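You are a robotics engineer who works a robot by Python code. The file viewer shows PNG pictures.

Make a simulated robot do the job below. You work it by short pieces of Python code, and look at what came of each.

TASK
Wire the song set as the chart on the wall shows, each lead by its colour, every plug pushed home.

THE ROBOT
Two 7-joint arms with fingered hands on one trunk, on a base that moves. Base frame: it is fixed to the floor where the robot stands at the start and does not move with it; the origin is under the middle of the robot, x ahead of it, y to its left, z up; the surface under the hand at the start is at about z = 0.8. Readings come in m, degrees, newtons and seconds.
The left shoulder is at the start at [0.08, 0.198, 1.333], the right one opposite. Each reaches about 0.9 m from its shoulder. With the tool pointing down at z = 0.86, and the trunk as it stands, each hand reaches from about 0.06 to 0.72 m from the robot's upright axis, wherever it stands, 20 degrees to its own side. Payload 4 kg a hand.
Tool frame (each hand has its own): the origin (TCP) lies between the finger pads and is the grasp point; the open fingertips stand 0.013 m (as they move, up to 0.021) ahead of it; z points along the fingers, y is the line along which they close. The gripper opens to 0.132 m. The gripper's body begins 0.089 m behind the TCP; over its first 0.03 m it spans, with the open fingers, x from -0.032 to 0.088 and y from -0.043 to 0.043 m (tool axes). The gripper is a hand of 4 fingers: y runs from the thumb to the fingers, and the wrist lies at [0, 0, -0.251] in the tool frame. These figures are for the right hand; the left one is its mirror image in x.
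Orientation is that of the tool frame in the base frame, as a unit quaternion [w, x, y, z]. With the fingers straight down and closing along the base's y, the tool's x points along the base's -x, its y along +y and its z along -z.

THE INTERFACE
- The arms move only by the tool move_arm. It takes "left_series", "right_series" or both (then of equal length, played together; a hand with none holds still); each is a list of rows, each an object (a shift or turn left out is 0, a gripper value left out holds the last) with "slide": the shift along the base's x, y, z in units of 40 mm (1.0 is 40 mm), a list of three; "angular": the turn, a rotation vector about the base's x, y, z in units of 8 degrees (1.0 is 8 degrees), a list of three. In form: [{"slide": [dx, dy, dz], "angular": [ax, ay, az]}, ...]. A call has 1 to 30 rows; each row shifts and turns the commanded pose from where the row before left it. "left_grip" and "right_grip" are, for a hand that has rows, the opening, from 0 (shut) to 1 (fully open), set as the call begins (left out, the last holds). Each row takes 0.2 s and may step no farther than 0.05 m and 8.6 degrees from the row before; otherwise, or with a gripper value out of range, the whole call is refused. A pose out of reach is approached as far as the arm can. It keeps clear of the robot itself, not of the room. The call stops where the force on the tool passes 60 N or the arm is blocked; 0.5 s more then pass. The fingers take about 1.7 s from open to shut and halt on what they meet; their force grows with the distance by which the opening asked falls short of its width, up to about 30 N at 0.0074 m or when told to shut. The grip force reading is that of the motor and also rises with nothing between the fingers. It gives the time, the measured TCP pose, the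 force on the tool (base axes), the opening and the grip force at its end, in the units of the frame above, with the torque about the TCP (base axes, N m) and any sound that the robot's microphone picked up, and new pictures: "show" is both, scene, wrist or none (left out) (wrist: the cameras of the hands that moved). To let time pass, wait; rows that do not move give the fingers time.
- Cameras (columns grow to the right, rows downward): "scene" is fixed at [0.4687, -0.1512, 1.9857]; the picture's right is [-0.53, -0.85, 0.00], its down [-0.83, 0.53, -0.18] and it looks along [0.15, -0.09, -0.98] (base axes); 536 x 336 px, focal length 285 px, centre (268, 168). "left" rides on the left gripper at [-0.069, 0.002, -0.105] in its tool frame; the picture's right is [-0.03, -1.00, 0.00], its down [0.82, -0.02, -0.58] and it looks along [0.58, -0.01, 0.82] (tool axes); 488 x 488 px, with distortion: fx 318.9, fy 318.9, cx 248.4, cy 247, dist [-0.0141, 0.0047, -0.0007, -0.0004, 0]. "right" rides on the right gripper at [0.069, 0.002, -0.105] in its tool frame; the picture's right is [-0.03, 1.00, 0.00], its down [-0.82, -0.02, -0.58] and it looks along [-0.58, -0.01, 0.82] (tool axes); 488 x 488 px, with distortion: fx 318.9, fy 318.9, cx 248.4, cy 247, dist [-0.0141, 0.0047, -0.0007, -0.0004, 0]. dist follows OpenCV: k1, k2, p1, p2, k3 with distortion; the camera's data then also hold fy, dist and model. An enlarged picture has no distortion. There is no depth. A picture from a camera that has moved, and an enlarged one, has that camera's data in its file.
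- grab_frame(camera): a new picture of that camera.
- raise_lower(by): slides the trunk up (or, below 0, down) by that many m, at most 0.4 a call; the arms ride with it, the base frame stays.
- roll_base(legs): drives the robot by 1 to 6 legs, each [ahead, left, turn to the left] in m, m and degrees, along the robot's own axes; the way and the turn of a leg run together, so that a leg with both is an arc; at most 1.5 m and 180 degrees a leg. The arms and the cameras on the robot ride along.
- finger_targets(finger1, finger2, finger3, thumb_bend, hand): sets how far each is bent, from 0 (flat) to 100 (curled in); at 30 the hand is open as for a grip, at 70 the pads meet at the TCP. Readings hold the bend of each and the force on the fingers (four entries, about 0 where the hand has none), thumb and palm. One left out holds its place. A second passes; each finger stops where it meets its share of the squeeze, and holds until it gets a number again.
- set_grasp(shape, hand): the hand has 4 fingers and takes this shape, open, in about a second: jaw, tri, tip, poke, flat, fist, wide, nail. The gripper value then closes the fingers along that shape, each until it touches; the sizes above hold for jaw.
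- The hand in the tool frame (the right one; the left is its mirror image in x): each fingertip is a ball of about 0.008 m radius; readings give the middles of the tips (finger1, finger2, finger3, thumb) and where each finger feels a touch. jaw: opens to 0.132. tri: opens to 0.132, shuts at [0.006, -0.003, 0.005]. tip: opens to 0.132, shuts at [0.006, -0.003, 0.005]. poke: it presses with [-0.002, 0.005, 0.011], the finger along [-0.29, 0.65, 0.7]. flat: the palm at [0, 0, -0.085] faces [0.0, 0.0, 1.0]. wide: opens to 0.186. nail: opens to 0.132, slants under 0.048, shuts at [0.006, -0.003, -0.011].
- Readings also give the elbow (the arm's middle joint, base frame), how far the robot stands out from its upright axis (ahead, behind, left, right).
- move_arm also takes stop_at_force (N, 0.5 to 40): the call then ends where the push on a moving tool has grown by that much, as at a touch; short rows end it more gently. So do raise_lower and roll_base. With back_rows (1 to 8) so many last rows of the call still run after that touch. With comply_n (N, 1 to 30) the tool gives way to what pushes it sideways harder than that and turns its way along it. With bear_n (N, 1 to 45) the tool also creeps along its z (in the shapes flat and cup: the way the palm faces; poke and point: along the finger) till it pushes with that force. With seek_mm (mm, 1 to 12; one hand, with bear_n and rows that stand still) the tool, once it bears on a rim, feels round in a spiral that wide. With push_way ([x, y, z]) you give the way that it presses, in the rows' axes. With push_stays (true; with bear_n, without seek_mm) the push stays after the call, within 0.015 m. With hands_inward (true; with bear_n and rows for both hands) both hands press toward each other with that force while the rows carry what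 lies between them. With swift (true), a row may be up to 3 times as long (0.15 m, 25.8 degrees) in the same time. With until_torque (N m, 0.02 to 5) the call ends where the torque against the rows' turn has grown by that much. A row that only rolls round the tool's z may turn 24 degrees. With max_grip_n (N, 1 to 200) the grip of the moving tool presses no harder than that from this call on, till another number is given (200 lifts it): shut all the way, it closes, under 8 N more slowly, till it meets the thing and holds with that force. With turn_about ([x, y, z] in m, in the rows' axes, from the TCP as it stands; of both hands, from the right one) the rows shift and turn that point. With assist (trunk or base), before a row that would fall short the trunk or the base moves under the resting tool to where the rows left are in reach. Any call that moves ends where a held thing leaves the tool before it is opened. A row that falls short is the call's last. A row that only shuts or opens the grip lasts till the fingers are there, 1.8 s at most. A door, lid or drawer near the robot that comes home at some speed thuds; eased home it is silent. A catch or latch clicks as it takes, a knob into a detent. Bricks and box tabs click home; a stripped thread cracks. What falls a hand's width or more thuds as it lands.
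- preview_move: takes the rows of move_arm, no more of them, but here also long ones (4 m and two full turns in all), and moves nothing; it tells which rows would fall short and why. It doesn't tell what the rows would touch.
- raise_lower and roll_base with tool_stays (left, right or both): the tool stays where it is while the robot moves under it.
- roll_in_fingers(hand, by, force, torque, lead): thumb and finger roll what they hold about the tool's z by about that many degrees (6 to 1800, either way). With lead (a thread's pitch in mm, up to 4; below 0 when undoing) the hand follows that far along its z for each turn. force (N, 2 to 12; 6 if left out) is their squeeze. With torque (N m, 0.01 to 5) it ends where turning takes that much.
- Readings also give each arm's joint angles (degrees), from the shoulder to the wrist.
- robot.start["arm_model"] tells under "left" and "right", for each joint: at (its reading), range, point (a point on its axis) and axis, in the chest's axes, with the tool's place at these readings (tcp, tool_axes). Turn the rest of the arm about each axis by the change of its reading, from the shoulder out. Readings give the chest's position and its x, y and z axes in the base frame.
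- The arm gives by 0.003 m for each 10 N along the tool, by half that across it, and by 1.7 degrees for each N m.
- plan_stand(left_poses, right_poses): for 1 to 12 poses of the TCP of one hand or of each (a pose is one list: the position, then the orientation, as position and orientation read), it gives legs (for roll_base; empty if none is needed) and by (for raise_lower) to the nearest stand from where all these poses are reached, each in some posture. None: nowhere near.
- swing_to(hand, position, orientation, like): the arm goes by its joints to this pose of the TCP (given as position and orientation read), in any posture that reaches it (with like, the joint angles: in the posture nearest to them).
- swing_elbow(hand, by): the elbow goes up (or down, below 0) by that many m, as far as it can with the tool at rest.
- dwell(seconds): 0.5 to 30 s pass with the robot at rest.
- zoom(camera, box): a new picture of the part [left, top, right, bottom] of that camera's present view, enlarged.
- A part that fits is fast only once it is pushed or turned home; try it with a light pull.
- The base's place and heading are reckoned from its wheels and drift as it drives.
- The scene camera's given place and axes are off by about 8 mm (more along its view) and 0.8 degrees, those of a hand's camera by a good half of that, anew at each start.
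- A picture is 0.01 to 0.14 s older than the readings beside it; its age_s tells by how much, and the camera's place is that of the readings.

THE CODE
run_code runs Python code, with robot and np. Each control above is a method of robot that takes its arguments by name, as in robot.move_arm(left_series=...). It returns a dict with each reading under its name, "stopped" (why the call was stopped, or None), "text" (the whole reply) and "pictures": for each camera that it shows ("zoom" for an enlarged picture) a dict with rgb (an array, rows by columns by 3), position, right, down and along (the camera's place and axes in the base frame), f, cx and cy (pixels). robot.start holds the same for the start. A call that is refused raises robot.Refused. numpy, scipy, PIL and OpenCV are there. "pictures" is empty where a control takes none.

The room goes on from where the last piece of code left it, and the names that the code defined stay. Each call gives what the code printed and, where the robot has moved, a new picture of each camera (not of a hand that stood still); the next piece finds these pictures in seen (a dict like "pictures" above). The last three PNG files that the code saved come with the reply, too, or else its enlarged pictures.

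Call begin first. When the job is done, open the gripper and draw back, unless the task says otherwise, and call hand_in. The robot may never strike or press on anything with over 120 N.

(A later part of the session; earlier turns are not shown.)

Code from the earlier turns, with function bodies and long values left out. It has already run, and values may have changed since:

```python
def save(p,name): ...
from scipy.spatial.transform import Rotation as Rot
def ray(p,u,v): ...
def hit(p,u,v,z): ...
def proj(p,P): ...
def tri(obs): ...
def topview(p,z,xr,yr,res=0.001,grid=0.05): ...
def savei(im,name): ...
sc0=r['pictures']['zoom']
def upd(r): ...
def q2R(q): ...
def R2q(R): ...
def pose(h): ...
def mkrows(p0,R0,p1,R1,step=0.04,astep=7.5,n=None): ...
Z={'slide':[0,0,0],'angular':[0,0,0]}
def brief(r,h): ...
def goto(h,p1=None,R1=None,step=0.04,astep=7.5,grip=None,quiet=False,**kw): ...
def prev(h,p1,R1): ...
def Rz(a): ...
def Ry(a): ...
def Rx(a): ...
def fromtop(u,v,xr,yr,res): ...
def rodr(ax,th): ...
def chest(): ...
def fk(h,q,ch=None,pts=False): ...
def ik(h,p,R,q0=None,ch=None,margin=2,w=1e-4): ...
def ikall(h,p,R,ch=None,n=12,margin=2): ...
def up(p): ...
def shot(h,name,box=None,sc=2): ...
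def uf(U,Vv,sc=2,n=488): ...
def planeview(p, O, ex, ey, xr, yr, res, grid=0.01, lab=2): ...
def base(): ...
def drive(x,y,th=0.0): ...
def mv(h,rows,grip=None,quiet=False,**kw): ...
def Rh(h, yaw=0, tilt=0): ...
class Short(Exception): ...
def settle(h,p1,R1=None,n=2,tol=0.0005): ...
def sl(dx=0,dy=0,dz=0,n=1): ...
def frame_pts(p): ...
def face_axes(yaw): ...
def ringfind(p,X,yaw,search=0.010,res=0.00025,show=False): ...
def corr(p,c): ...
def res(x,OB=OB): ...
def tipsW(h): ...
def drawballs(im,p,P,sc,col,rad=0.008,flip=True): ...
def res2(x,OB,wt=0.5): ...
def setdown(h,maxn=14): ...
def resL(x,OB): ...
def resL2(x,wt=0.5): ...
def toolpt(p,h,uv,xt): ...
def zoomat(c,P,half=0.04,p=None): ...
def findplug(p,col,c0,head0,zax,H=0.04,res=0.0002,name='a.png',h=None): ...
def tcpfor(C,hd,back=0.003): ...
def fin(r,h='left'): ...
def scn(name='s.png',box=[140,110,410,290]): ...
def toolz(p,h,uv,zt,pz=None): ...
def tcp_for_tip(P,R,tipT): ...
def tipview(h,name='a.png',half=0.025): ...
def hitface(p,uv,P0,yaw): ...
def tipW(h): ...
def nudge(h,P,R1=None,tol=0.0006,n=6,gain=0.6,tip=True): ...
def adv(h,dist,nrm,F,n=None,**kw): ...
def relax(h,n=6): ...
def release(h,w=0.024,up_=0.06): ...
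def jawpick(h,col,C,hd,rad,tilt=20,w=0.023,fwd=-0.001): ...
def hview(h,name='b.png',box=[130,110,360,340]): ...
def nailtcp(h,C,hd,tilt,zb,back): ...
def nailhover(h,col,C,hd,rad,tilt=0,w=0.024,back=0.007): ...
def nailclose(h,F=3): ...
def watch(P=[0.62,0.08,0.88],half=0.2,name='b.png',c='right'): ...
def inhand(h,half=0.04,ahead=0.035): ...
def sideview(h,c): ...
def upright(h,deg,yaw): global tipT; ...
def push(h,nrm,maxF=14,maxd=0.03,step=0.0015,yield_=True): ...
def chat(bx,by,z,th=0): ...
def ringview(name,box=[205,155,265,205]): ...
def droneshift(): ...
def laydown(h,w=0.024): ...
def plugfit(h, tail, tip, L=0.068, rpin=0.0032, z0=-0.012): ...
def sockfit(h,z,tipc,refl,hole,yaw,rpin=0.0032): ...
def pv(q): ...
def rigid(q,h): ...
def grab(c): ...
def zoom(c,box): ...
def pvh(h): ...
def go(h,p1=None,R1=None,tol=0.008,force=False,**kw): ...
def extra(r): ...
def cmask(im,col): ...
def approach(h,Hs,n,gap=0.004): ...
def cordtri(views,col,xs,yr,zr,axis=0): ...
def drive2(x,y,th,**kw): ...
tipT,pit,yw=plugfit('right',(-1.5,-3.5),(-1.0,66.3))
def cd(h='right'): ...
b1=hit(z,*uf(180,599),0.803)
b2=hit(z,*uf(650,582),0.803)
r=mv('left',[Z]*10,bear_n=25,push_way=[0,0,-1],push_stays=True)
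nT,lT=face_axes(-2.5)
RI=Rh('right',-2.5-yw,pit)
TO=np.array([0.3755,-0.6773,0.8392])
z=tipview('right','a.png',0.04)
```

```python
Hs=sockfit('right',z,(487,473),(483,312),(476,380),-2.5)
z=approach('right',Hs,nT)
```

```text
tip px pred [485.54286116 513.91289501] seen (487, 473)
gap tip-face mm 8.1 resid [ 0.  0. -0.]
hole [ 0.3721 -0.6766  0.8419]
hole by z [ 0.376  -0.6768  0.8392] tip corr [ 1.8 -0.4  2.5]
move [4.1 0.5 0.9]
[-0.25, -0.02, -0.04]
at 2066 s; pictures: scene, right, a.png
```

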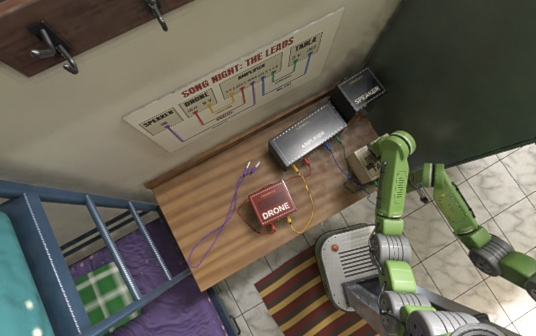

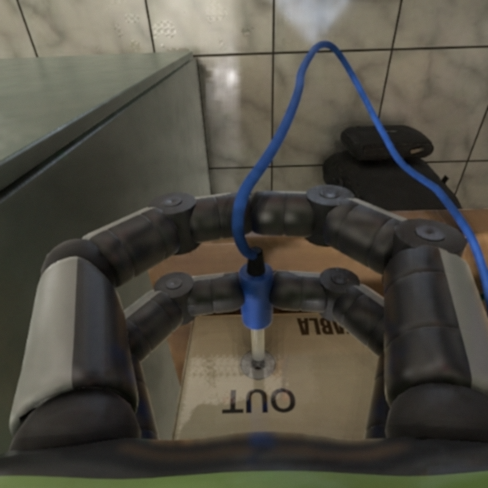

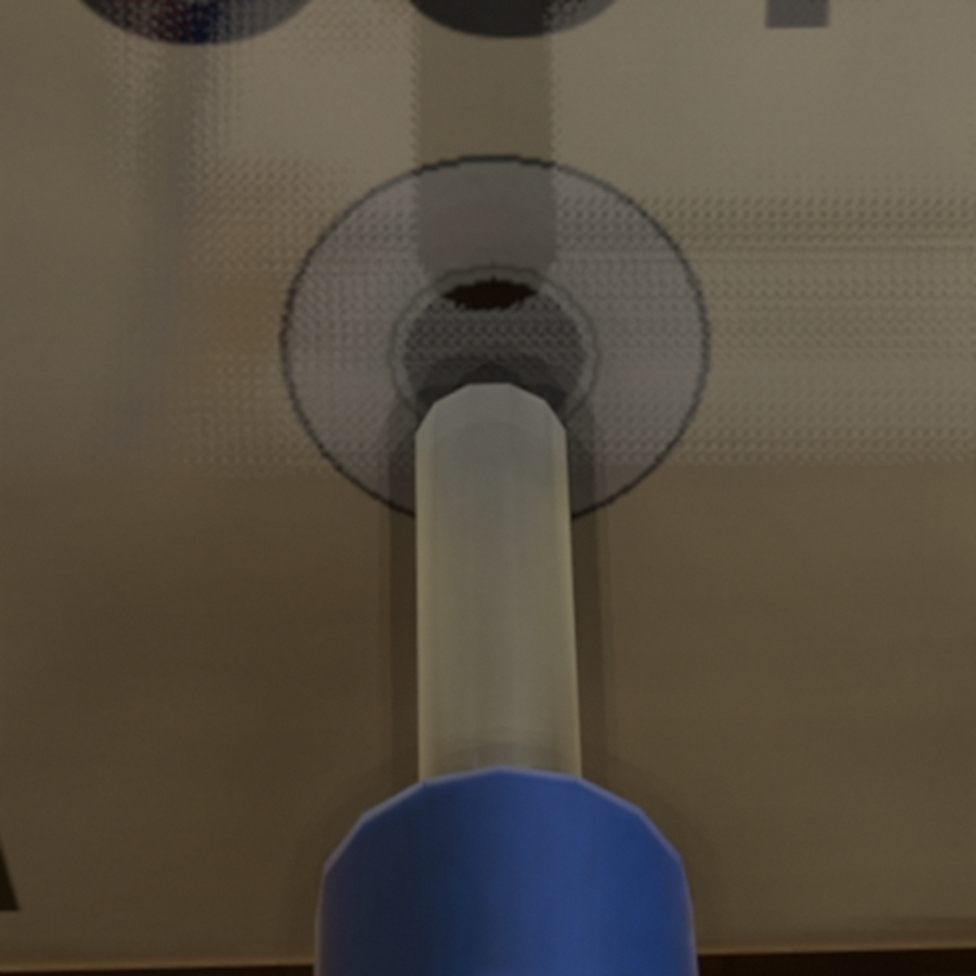

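```python
r=push('right',nT,maxF=10,maxd=0.018)
z=tipview('right','a.png',0.03)
```

```text
d 1.6 lat 0.4 z -0.8 [-0.06, -0.12, -0.38] other [-7.4, 1.0, 25.5]
  d 2.8 lat -1.0 z -0.2 [-0.07, 0.03, 0.34] other [-7.4, 0.9, 26.0]
  d 4.2 lat 0.1 z 0.2 [-0.1, -0.14, -0.28] other [-8.0, 1.0, 24.8]
  d 5.8 lat -1.3 z -1.1 [0.04, -0.16, -0.2] other [-7.3, 0.6, 25.1]
  d 7.4 lat -0.5 z -1.3 [0.01, -0.02, -0.21] other [-7.1, 1.1, 24.8]
  d 7.5 lat -0.1 z 0.8 [-0.34, 0.34, -0.71] other [-8.1, 0.1, 25.2]
  d 10.1 lat -0.9 z 0.0 [-0.21, 0.63, -0.31] other [-7.3, 1.2, 25.9]
  d 12.5 lat -0.4 z -0.2 [-0.17, 0.17, -0.18] other [-7.3, 1.4, 25.1]
  d 12.9 lat -0.2 z 0.0 [-0.14, 0.36, -0.04] other [-7.5, 0.6, 25.7]
  d 13.9 lat -1.3 z 0.6 [-0.22, 0.64, -0.34] other [-7.8, 0.2, 25.2]
  d 16.4 lat -0.1 z -0.7 [-1.29, -0.22, 0.05] other [-7.7, 0.6, 24.8]
  d 16.9 lat -0.8 z 0.1 [-3.04, 0.8, -0.37] other [-7.7, 1.0, 24.6]
at 2079 s; pictures: scene, right, a.png
```

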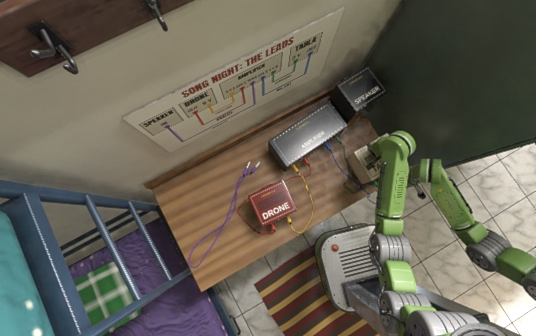

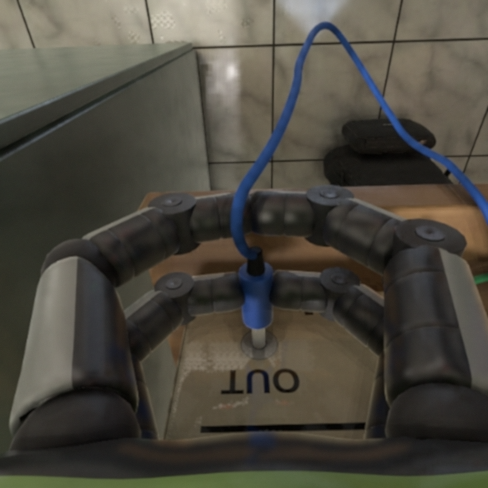

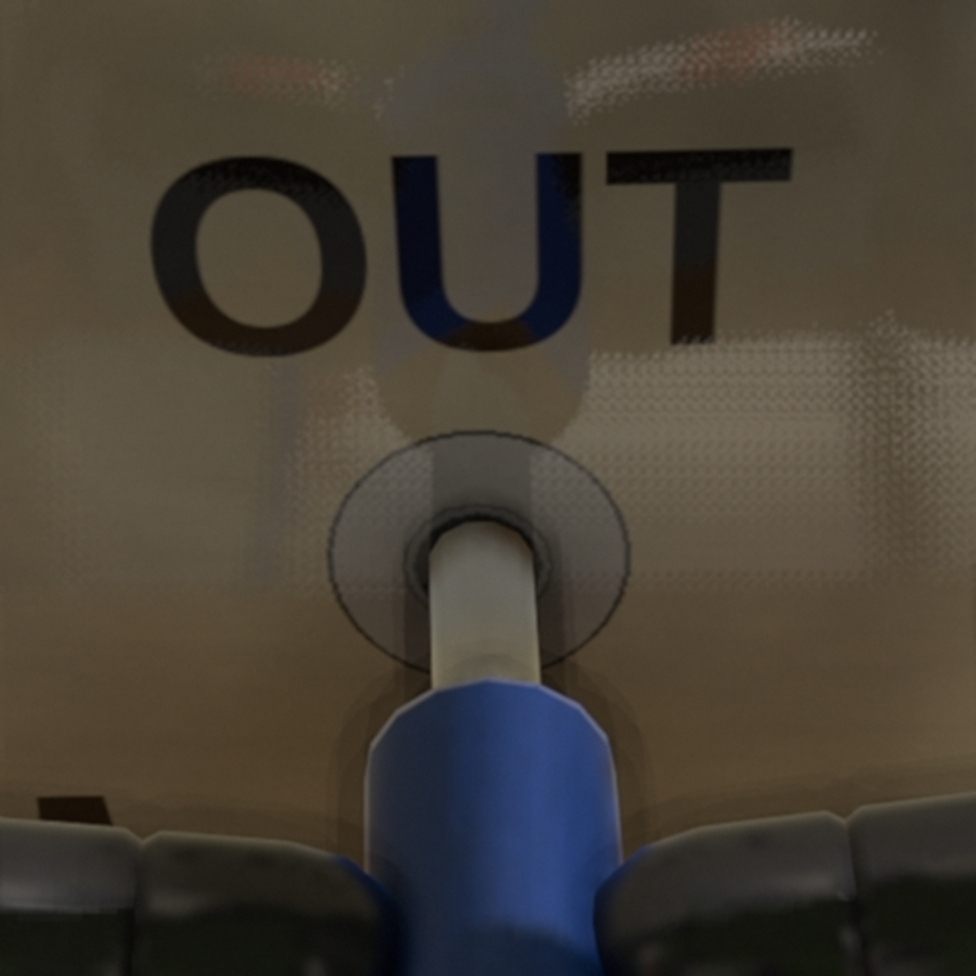

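```python
r=push('right',nT,maxF=15,maxd=0.028)
z=tipview('right','a.png',0.04)
```

```text
d 0.6 lat -0.5 z -0.5 [-3.88, 0.59, -0.52] other [-6.4, -1.0, 24.5]
  d 3.9 lat -0.1 z -1.5 [-3.29, 0.81, -0.54] other [-7.6, -0.2, 25.0]
  d 2.9 lat -1.0 z -0.8 [-3.82, 1.06, -0.71] other [-6.8, 0.8, 23.8]
  d 5.5 lat 0.0 z 0.0 [-2.88, 0.69, -0.17] other [-7.1, 1.0, 25.5]
  d 6.6 lat -0.1 z -0.3 [-5.14, 0.91, -1.06] other [-6.7, -0.2, 23.6]
  d 7.3 lat 0.8 z 1.0 [-6.5, 0.61, -0.54] other [-5.5, 0.7, 23.8]
  d 7.8 lat 0.6 z 1.0 [-8.08, 1.21, -0.52] other [-5.1, 0.5, 23.9]
  d 9.1 lat 0.3 z -1.0 [-10.2, 1.28, -0.11] other [-5.4, -0.2, 23.2]
  d 8.8 lat 0.3 z -2.1 [-11.57, 1.17, 1.22] other [-4.3, -0.4, 23.1]
  d 12.8 lat 1.0 z -1.4 [-10.84, 1.47, 0.7] other [-5.1, -0.5, 22.9]
  d 13.5 lat 0.2 z -2.0 [-8.97, 1.28, 0.38] other [-5.4, 0.3, 24.4]
  d 15.9 lat 0.0 z -1.2 [-8.83, 1.04, 0.16] other [-5.9, 0.0, 24.7]
  d 16.9 lat 0.2 z -1.1 [-9.04, 0.85, 0.58] other [-5.3, 0.7, 22.9]
   !! heard: snap
  d 17.7 lat -0.5 z -1.7 [-9.45, 1.26, 0.75] other [-5.3, 0.7, 23.3]
  d 19.7 lat -0.4 z -1.3 [-9.83, 1.52, 1.24] other [-4.2, -1.2, 23.7]
  d 19.0 lat -0.2 z -1.6 [-12.33, 1.87, 2.06] other [-4.8, 0.1, 25.0]
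  d 19.2 lat -0.1 z -1.5 [-13.92, 0.33, 0.68] other [-5.1, -0.1, 25.5]
  d 21.2 lat -0.5 z -1.5 [-16.65, 0.7, 1.98] other [-2.4, -1.0, 23.0]
at 2099 s; pictures: scene, right, a.png
```

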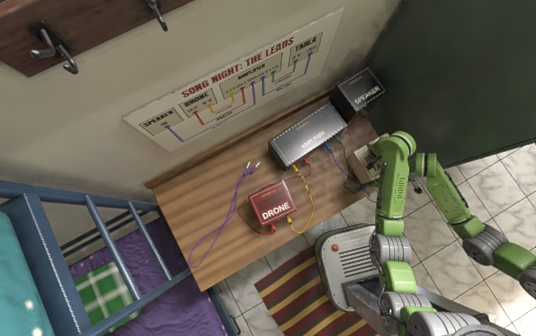

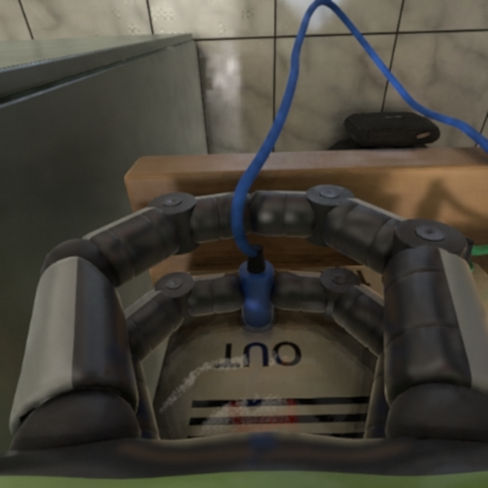

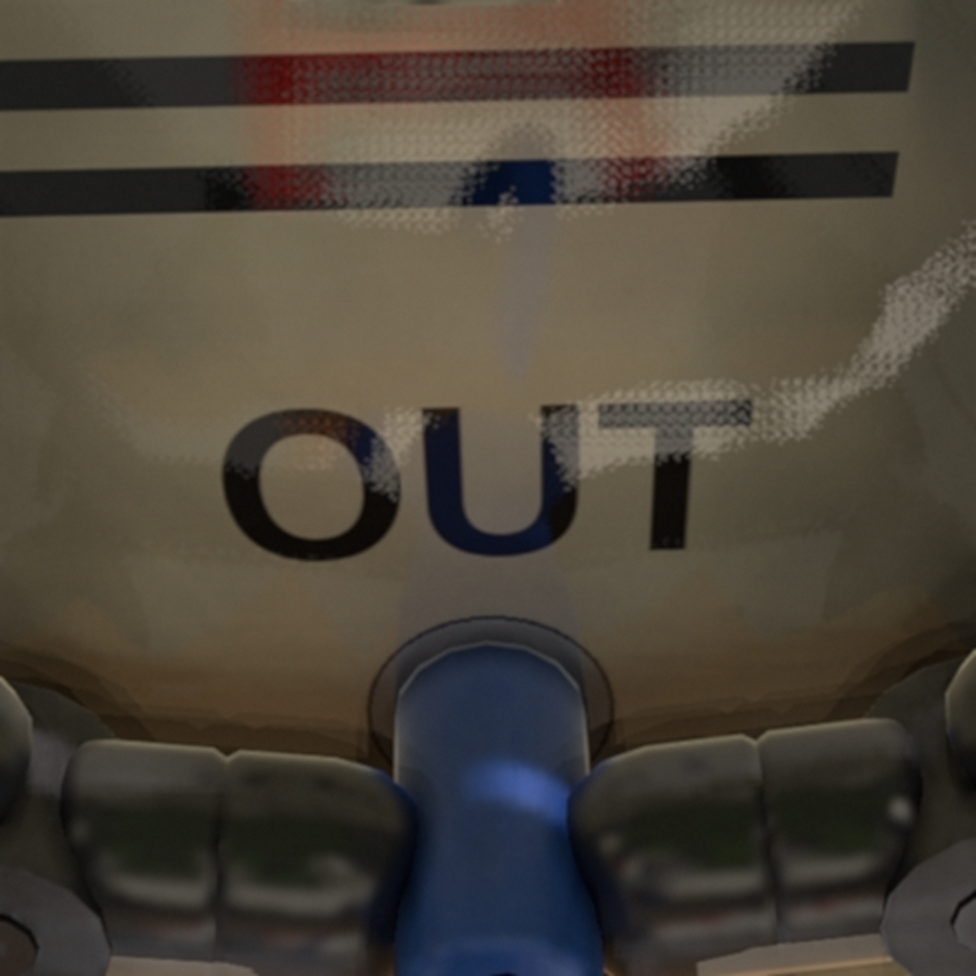

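```python
relax('right')
r=mv('right',[Z]*8,grip=0.032/0.132); fin(r,'right')
hview('right','a.png',[110,60,410,360])
```

```text
relax [ 0.4028 -0.6783  0.8383] [-7.28, 0.63, -0.56]
  relax [ 0.4026 -0.6784  0.8383] [-3.97, 1.3, -0.18]
  relax [ 0.4024 -0.6783  0.8385] [-1.2, 0.21, -1.7]
  right pos [ 0.3386 -0.6772  0.8275] F [-0.8, 0.2, 0.3] T [-0.01, 0.0, 0.02] w 0.0325 gf 0.1 J [-20.4, -4.5, 24.3, 79.9, 136.7, 123.6, 51.6] stopped: None
   mean [-0.19, -0.09, -0.09] ff [0.0, 0.0, 0.0, 0.0, 0.0, 0.0] tips [[0.0185, 0.0238, -0.0107], [-0.0172, 0.0238, -0.0104], [-0.0178, -0.0249, -0.011], [0.0182, -0.0243, -0.0109]]
at 2105 s; pictures: scene, right, a.png
```

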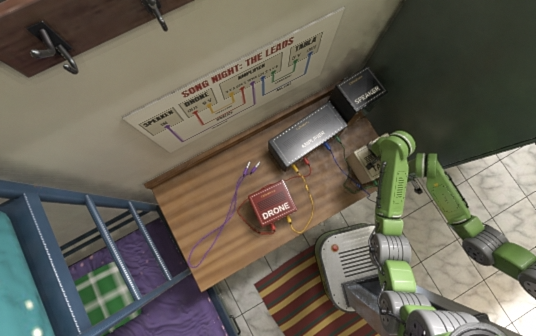

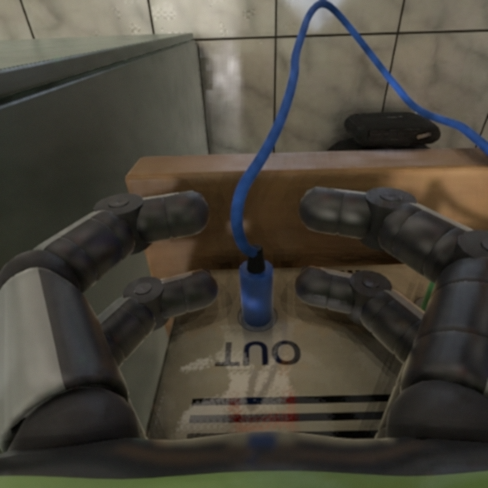

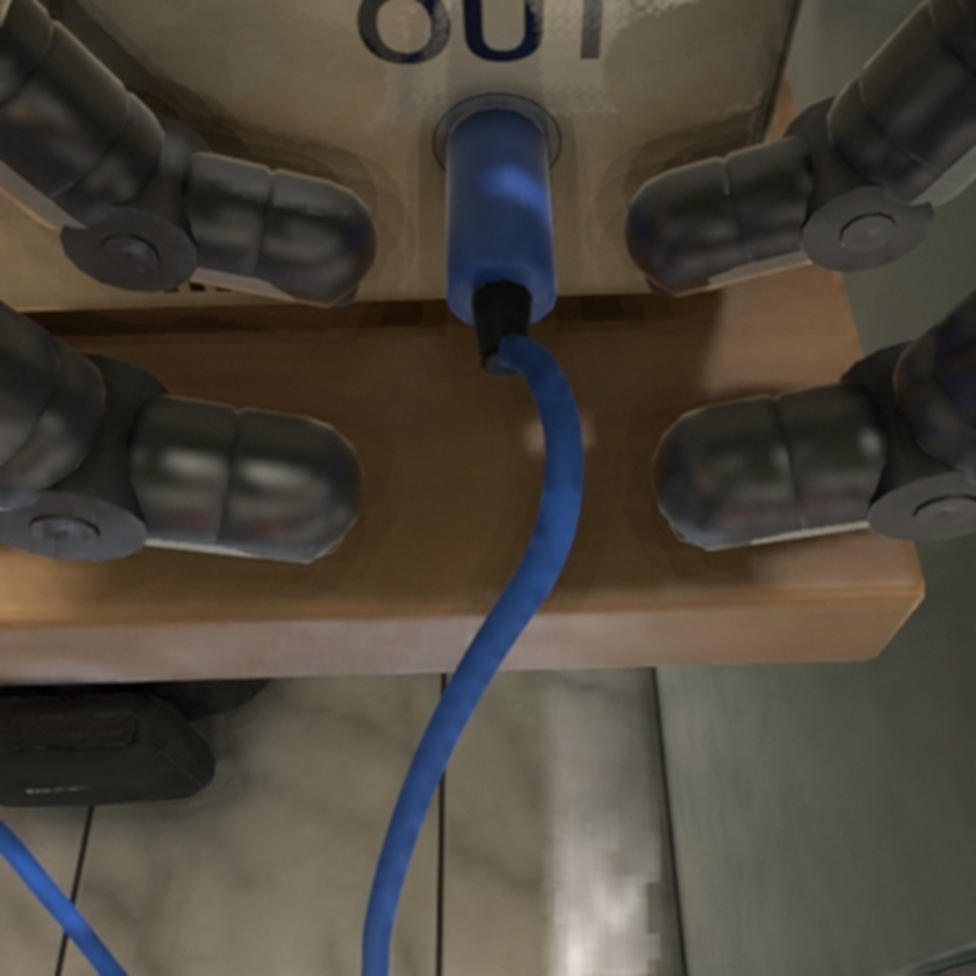

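```python
r=mv('right',sl(dx=-0.003,dz=0.03,n=6),stop_at_force=4)
assert not r['stopped']
r=mv('right',sl(dx=-0.04,dz=0.04,n=4),stop_at_force=4)
r=mv('left',sl(dz=0.03,n=4)+[Z])
go('left',[0.47,-0.50,1.12],Rh('left',-50,25),step=0.02)
watch([0.37,-0.645,0.84],0.08,'a.png','right')
go('left',[0.47,-0.38,1.28],Rh('left',-20,50),step=0.03)
scn('s.png',[280,90,440,230])
```

```text
right pos [ 0.3361 -0.676   0.8576] F [0.1, -0.8, 0.2] T [0.03, -0.04, -0.03] w 0.0325 gf 0.0 J [-20.3, -6.8, 29.1, 82.2, 131.8, 131.5, 46.6] stopped: None
  right pos [ 0.2972 -0.6781  0.8985] F [0.6, 0.1, 0.3] T [-0.01, -0.04, -0.03] w 0.0325 gf 0.0 J [-20.6, -17.5, 39.2, 89.6, 122.7, 144.0, 37.8] stopped: None
  left pos [ 0.4555 -0.6389  0.9529] F [0.0, 0.4, 0.8] T [0.01, -0.02, 0.0] w 0.0001 gf 0.1 J [-17.4, 0.3, 46.9, 63.9, 147.4, 124.0, 4.8] stopped: None
  left pos [ 0.4689 -0.5004  1.1198] F [0.1, -1.1, 0.1] T [0.01, -0.01, -0.01] w 0.0001 gf 0.3 J [0.3, -19.2, 74.9, 80.7, 130.8, 152.2, 2.6] stopped: None
   err mm [-1.1 -0.4 -0.2] deg 0.46
  left pos [ 0.4686 -0.3807  1.2804] F [0.4, 0.9, -0.2] T [-0.01, -0.02, -0.01] w 0.0001 gf 0.0 J [18.5, -25.4, 80.6, 107.6, 135.3, 150.2, 21.1] stopped: None
   err mm [-1.4 -0.7  0.4] deg 0.35
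at 2117 s; pictures: scene, right, left, a.png, s.png
```

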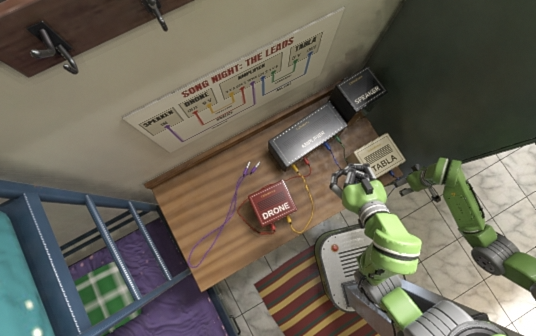

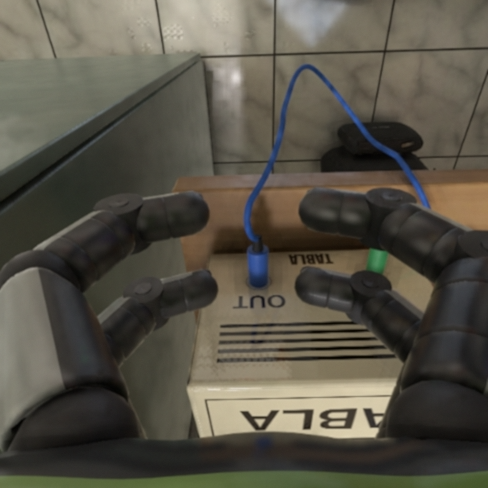

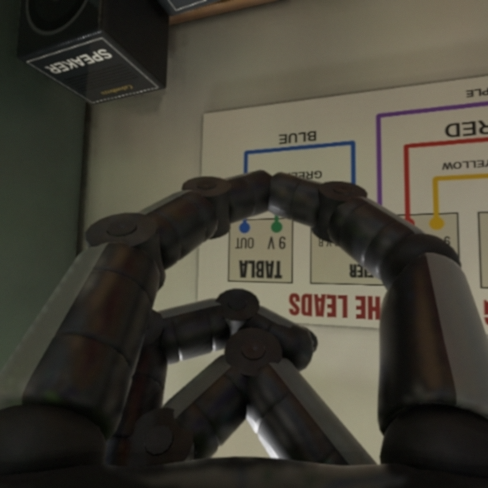

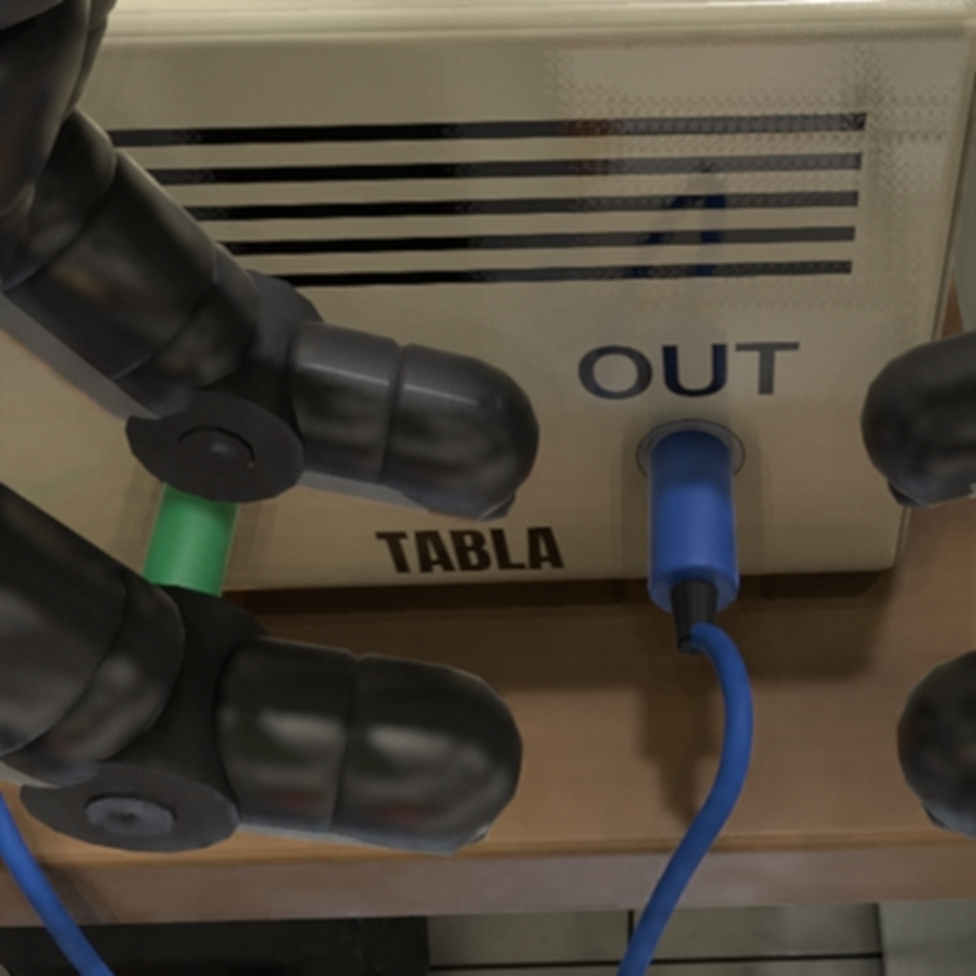

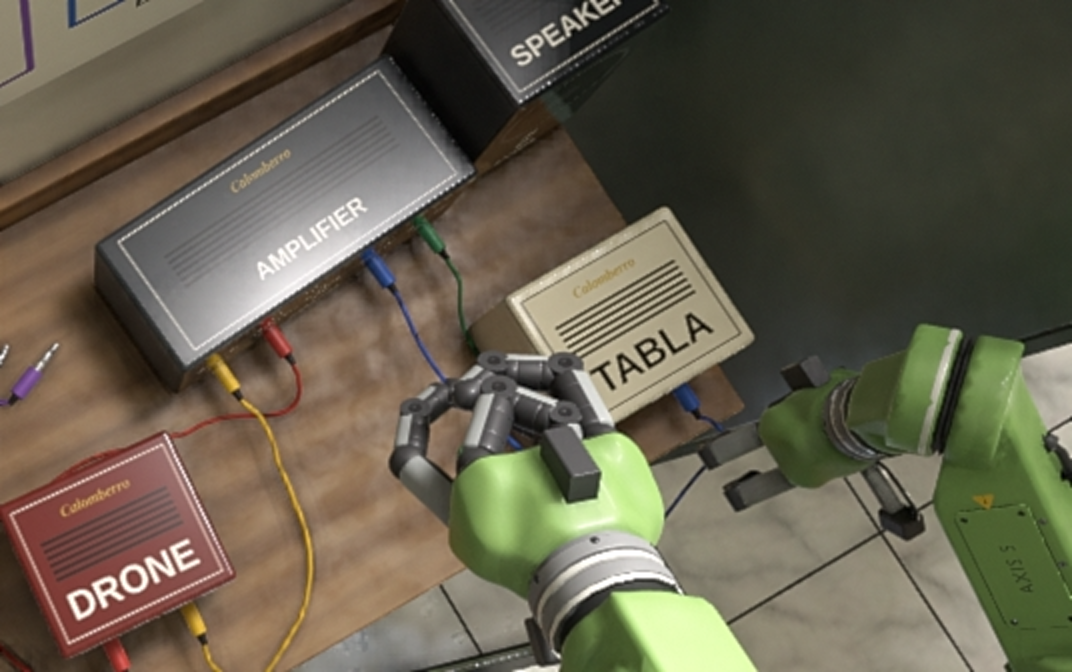

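```python
print([ (n, globals()[n]['rgb'].shape, round(globals()[n]['f'],1)) for n in ['sc0','sc1','scI'] if n in globals()])
now=zoom('scene',[330,110,420,200])
a=topview(sc0,0.928,(0.33,0.60),(-0.76,-0.52),0.0005,0.05); b=topview(now,0.928,(0.33,0.60),(-0.76,-0.52),0.0005,0.05)
savei(np.hstack([a,b]),'a.png')
```

```text
[('sc0', (336, 536, 3), 416.6), ('sc1', (336, 536, 3), 684.5), ('scI', (336, 536, 3), 563.7)]
at 2117 s; pictures: a.png
```

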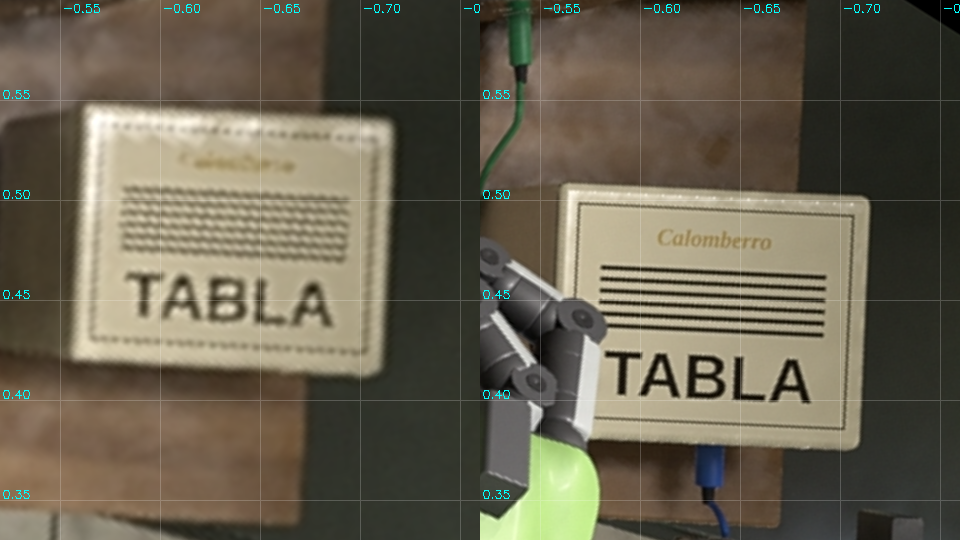

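```python
Rp=Rh('right',-3,22)
def ftcp(P,R): return np.array(P)-R.apply([-0.018,0,-0.011])
go('right',[0.29,-0.66,0.92],Rp,grip=0.0,step=0.012)
mv('right',[Z]*4,quiet=True)
go('right',ftcp([0.345,-0.643,0.892],Rp),Rp,step=0.008,stop_at_force=3)
r=mv('right',sl(dx=0.03,n=10),stop_at_force=2.5)
p0=pose('right')[0]
hview('right','a.png',[60,60,460,460])
for i in range(7):
    r=mv('right',sl(dx=0.003,dy=-0.00015,n=1)+[Z]*2,quiet=True); print((pose('right')[0]-p0).round(4),r['right_mean force'])
    if abs(r['right_mean force'][0])>13: break
scn('s.png',[280,90,440,230])
```

```text
right pos [ 0.2875 -0.6581  0.9202] F [-0.3, -0.3, 0.7] T [-0.01, 0.01, 0.04] w 0.0 gf 30.0 J [-26.8, -28.0, 25.8, 117.4, 137.6, 114.8, 62.9] stopped: None
   err mm [-2.5  1.9  0.2] deg 0.14
  right pos [ 0.3332 -0.6453  0.8752] F [0.4, -0.2, 0.1] T [0.0, 0.02, 0.02] w 0.0 gf 29.8 J [-28.3, -18.5, 20.3, 106.3, 141.9, 105.0, 69.9] stopped: None
   err mm [ 0.8 -3.   0.1] deg 0.24
   !! stopped in row 9 (right hand): the force on the tool changed by as much as was asked; the commanded pose now lies on the row's line, as far along as the tool got
  right pos [ 0.354  -0.6435  0.875 ] F [-0.8, -0.1, 0.2] T [0.01, -0.01, 0.0] w 0.0 gf 30.4 J [-27.7, -15.0, 20.3, 103.0, 142.2, 105.0, 69.3] stopped: stopped in row 9 (right hand): the force on the tool changed by as much as was asked; the commanded pose now lies on the row's line, as far along as the tool got
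[ 0.0004  0.0002 -0.0002] [-7.31, 0.13, -0.04]
[0.0015 0.0002 0.0007] [-8.8, -0.02, 0.26]
[ 0.0051 -0.0004  0.0005] [-8.53, 0.2, 0.28]
[0.0086 0.     0.0008] [-8.79, -0.07, 0.45]
[ 0.0101 -0.001   0.0003] [-9.3, 1.04, 0.5]
[ 0.0132 -0.0001  0.0016] [-10.27, -0.07, 0.22]
[ 0.0165 -0.0013 -0.0004] [-9.56, -0.19, 0.37]
at 2133 s; pictures: scene, right, a.png, s.png
```

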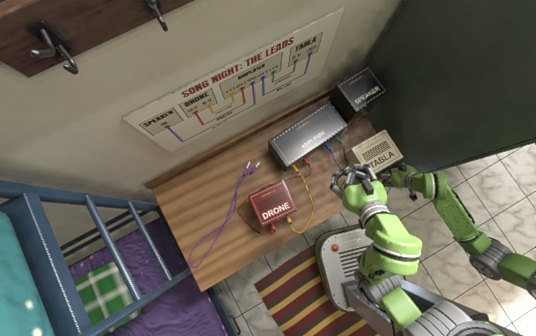

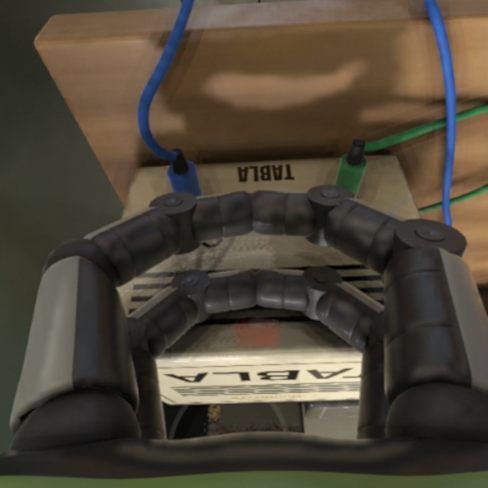

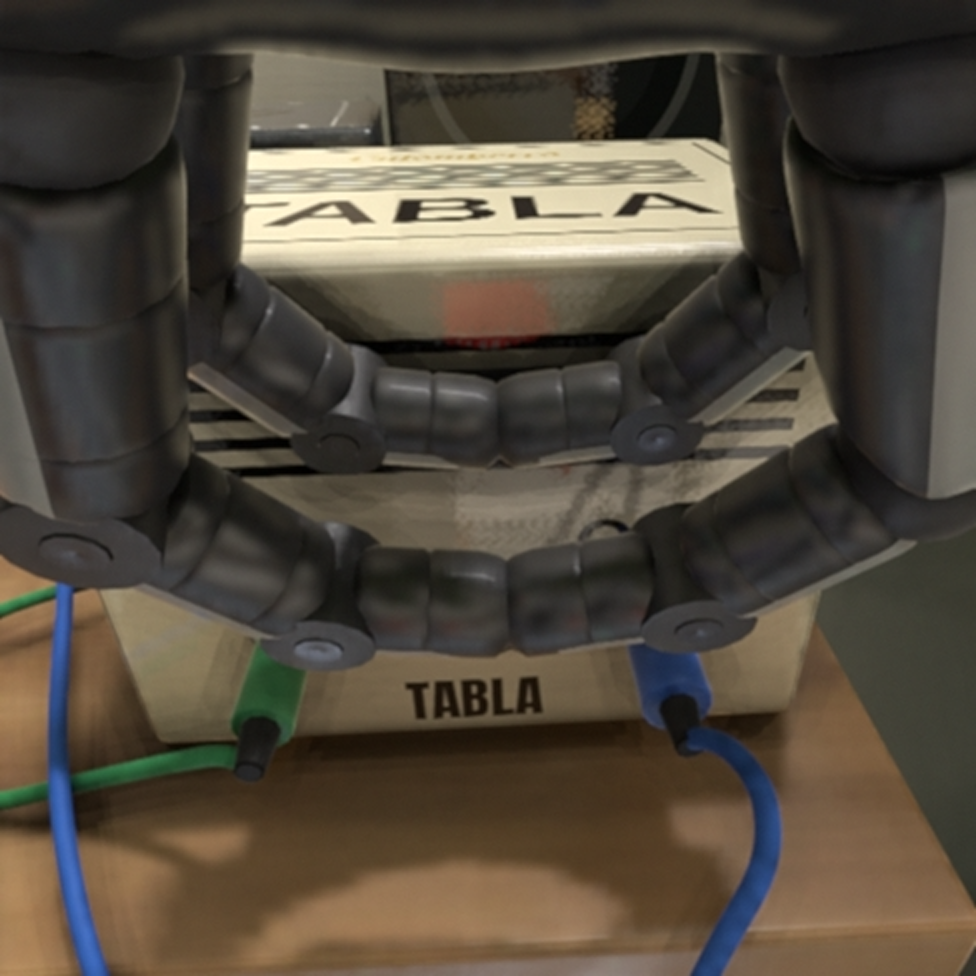

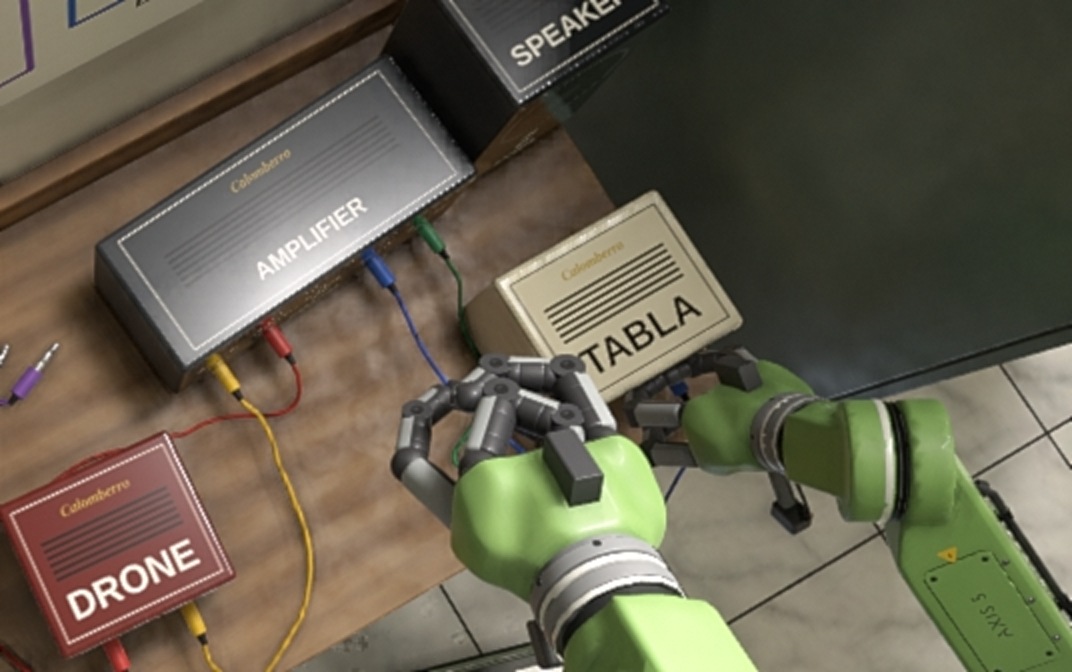

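```python
r=mv('right',sl(dx=-0.03,dz=0.02,n=4))
go('right',[0.30,-0.66,1.02],Rh('right',-10,22),grip=0.25,step=0.02)
go('right',[0.27,-0.675,1.10],Rh('right',-13,25),step=0.02)
go('left',[0.47,-0.42,1.22],Rh('left',-25,40),step=0.03)
upd(robot.set_grasp(shape='nail',hand='left'))
r=drive2(0.03,-0.33,-18); print(r['chest position'])
go('left',[0.61,-0.20,1.10],Rh('left',-45,22),step=0.03)
go('left',[0.645,-0.15,0.98],Rh('left',-65,0),step=0.02)
z=watch([0.675,-0.19,0.807],0.08,'a.png','left')
pl=grab('left')
savei(topview(pl,0.805,(0.50,0.80),(-0.32,0.0),0.0004,0.05),'b.png')
```

```text
right pos [ 0.3462 -0.6437  0.8949] F [-0.2, -0.4, -0.6] T [0.0, 0.0, -0.01] w 0.0 gf 29.6 J [-28.0, -17.0, 22.7, 105.9, 139.9, 109.4, 67.0] stopped: None
  right pos [ 0.2989 -0.6609  1.0216] F [-0.6, -0.2, -0.6] T [-0.01, 0.0, 0.0] w 0.0325 gf 0.1 J [-28.8, -28.7, 45.8, 114.9, 114.8, 143.7, 49.8] stopped: None
   err mm [-1.1 -0.9  1.6] deg 0.44
  right pos [ 0.2703 -0.6747  1.0991] F [0.4, 0.5, -0.3] T [0.0, -0.01, -0.01] w 0.0325 gf 0.1 J [-28.8, -43.2, 65.5, 114.8, 107.0, 150.8, 44.9] stopped: None
   err mm [ 0.3  0.3 -0.9] deg 0.48
  left pos [ 0.4703 -0.42    1.2181] F [0.3, 0.1, -0.7] T [0.02, -0.01, -0.03] w 0.0001 gf 0.1 J [9.5, -25.6, 74.3, 103.9, 129.6, 149.9, 19.7] stopped: None
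   err mm [ 0.3  0.  -1.9] deg 0.35
base [0.0292, -0.3358, -17.4] None [0.5629, -0.269, 1.219] [0.3616, -0.5253, 1.1003]
[0.0324, -0.3324, 1.3927]
  left pos [ 0.6087 -0.2018  1.1004] F [0.1, -0.3, -0.1] T [0.01, 0.05, 0.02] w 0.132 gf 0.0 J [23.0, -15.0, 72.1, 72.0, 137.1, 149.4, -12.1] stopped: None
   err mm [-1.3 -1.8  0.4] deg 0.27
  left pos [ 0.6436 -0.1501  0.9794] F [0.4, -0.1, -0.7] T [0.0, 0.01, 0.0] w 0.132 gf 0.2 J [20.0, 3.7, 57.9, 45.4, 128.5, 136.5, -28.7] stopped: None
   err mm [-1.4 -0.1 -0.6] deg 0.37
at 2146 s; pictures: scene, right, left, a.png, b.png
```

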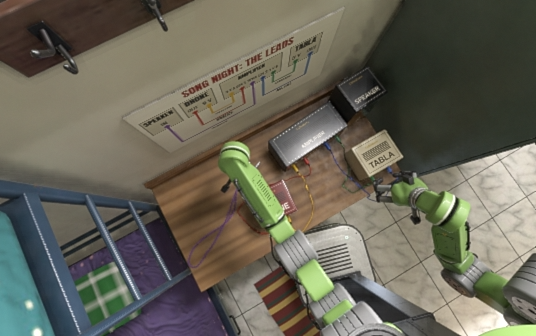

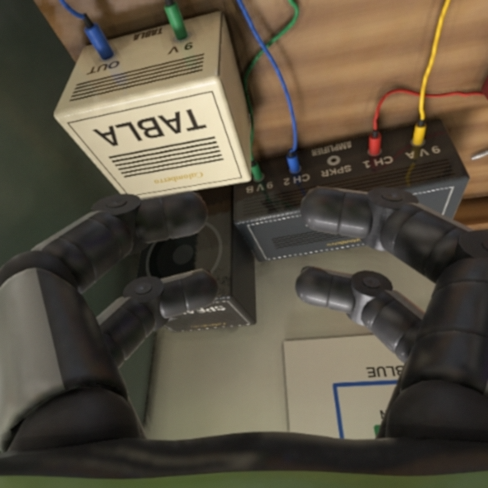

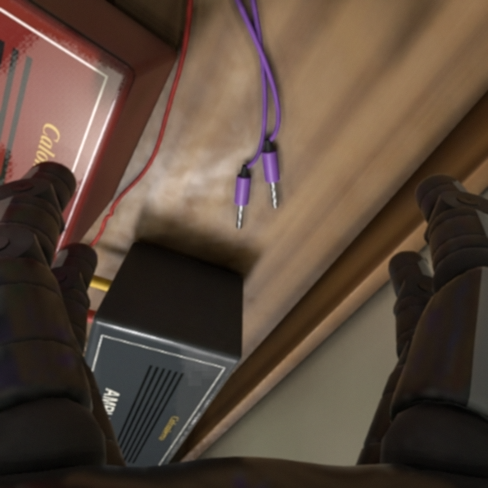

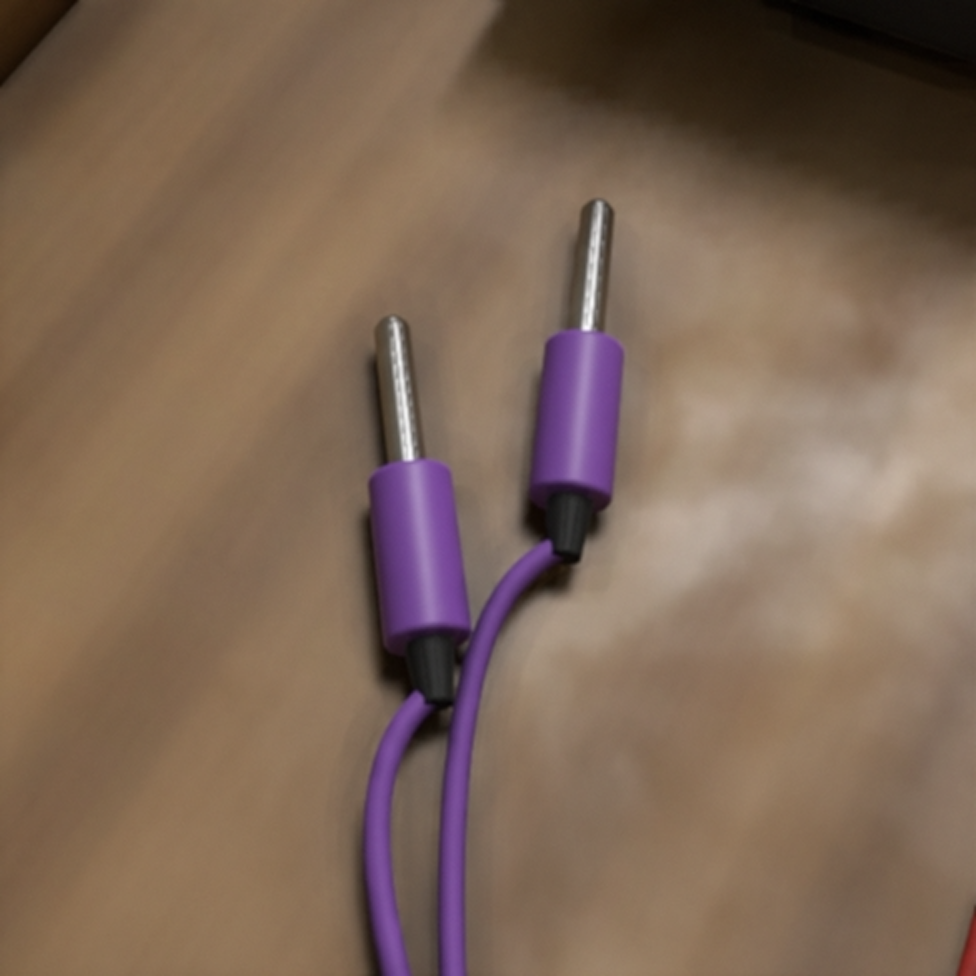

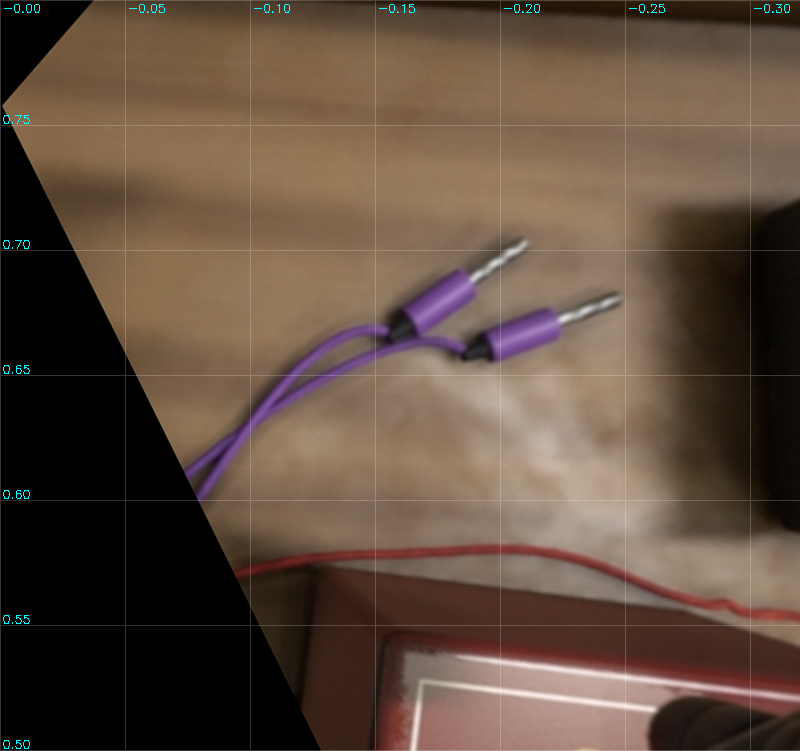

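```python
upd(robot.set_grasp(shape='jaw',hand='left'))
r=mv('left',[Z]*8,grip=0.05/0.132); print(r['left_fingertips'])
ax=Rz(-62).apply([1,0,0])
Rq=Rot.from_rotvec(np.radians(18)*ax)*Rh('left',-62,0)
ft=np.array(r['left_fingertips'])
print(Rq.apply(ft).round(4))
Pp=np.array([0.6835,-0.203,0.0])
def ptcp(P,z): return np.array([P[0],P[1],z])-Rq.apply(ft[0])
go('left',ptcp(Pp,0.90),Rq,step=0.015)
go('left',ptcp(Pp,0.835),Rq,step=0.01,stop_at_force=3)
z=watch([0.685,-0.2,0.81],0.06,'a.png','left')
p,R=pose('left'); print((p+R.apply(ft)).round(4))
print(hit(z,*proj(z,np.array([[0.6835,-0.203,0.809]]))[0],0.809))
im=topview(z,0.806,(0.63,0.74),(-0.27,-0.14),0.0002,0.01); savei(im,'b.png')
```

```text
left pos [ 0.6437 -0.1503  0.9795] F [-0.6, 0.2, 0.0] T [0.03, -0.02, 0.04] w 0.0499 gf 0.1 J [19.9, 3.7, 57.9, 45.4, 128.5, 136.4, -28.6] stopped: None
[[-0.0183, 0.033, 0.0058], [0.0176, 0.0325, 0.0051], [0.0177, -0.0329, 0.0049], [-0.0182, -0.0326, 0.005]]
[[-0.0347  0.0023 -0.0157]
 [-0.0176 -0.0293 -0.0149]
 [ 0.0373 -0.0002  0.0055]
 [ 0.0202  0.0314  0.0053]]
  left pos [ 0.7185 -0.2061  0.9143] F [0.3, 0.3, -0.1] T [0.02, 0.0, 0.01] w 0.0502 gf 0.1 J [9.3, 11.4, 36.1, 53.0, 137.2, 103.4, 3.2] stopped: None
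   err mm [ 0.3 -0.8 -1.4] deg 0.33
  left pos [ 0.7189 -0.2051  0.8512] F [-0.6, -0.3, -0.2] T [0.0, 0.01, -0.02] w 0.0502 gf 0.0 J [9.1, 15.4, 26.7, 48.4, 141.9, 90.7, 11.1] stopped: None
   err mm [0.7 0.2 0.5] deg 0.23
[[ 0.6841 -0.2029  0.8355]
 [ 0.7013 -0.2344  0.8362]
 [ 0.7562 -0.2053  0.8566]
 [ 0.739  -0.1737  0.8566]]
[ 0.6835 -0.203   0.809 ]
at 2156 s; pictures: scene, left, a.png, b.png
```

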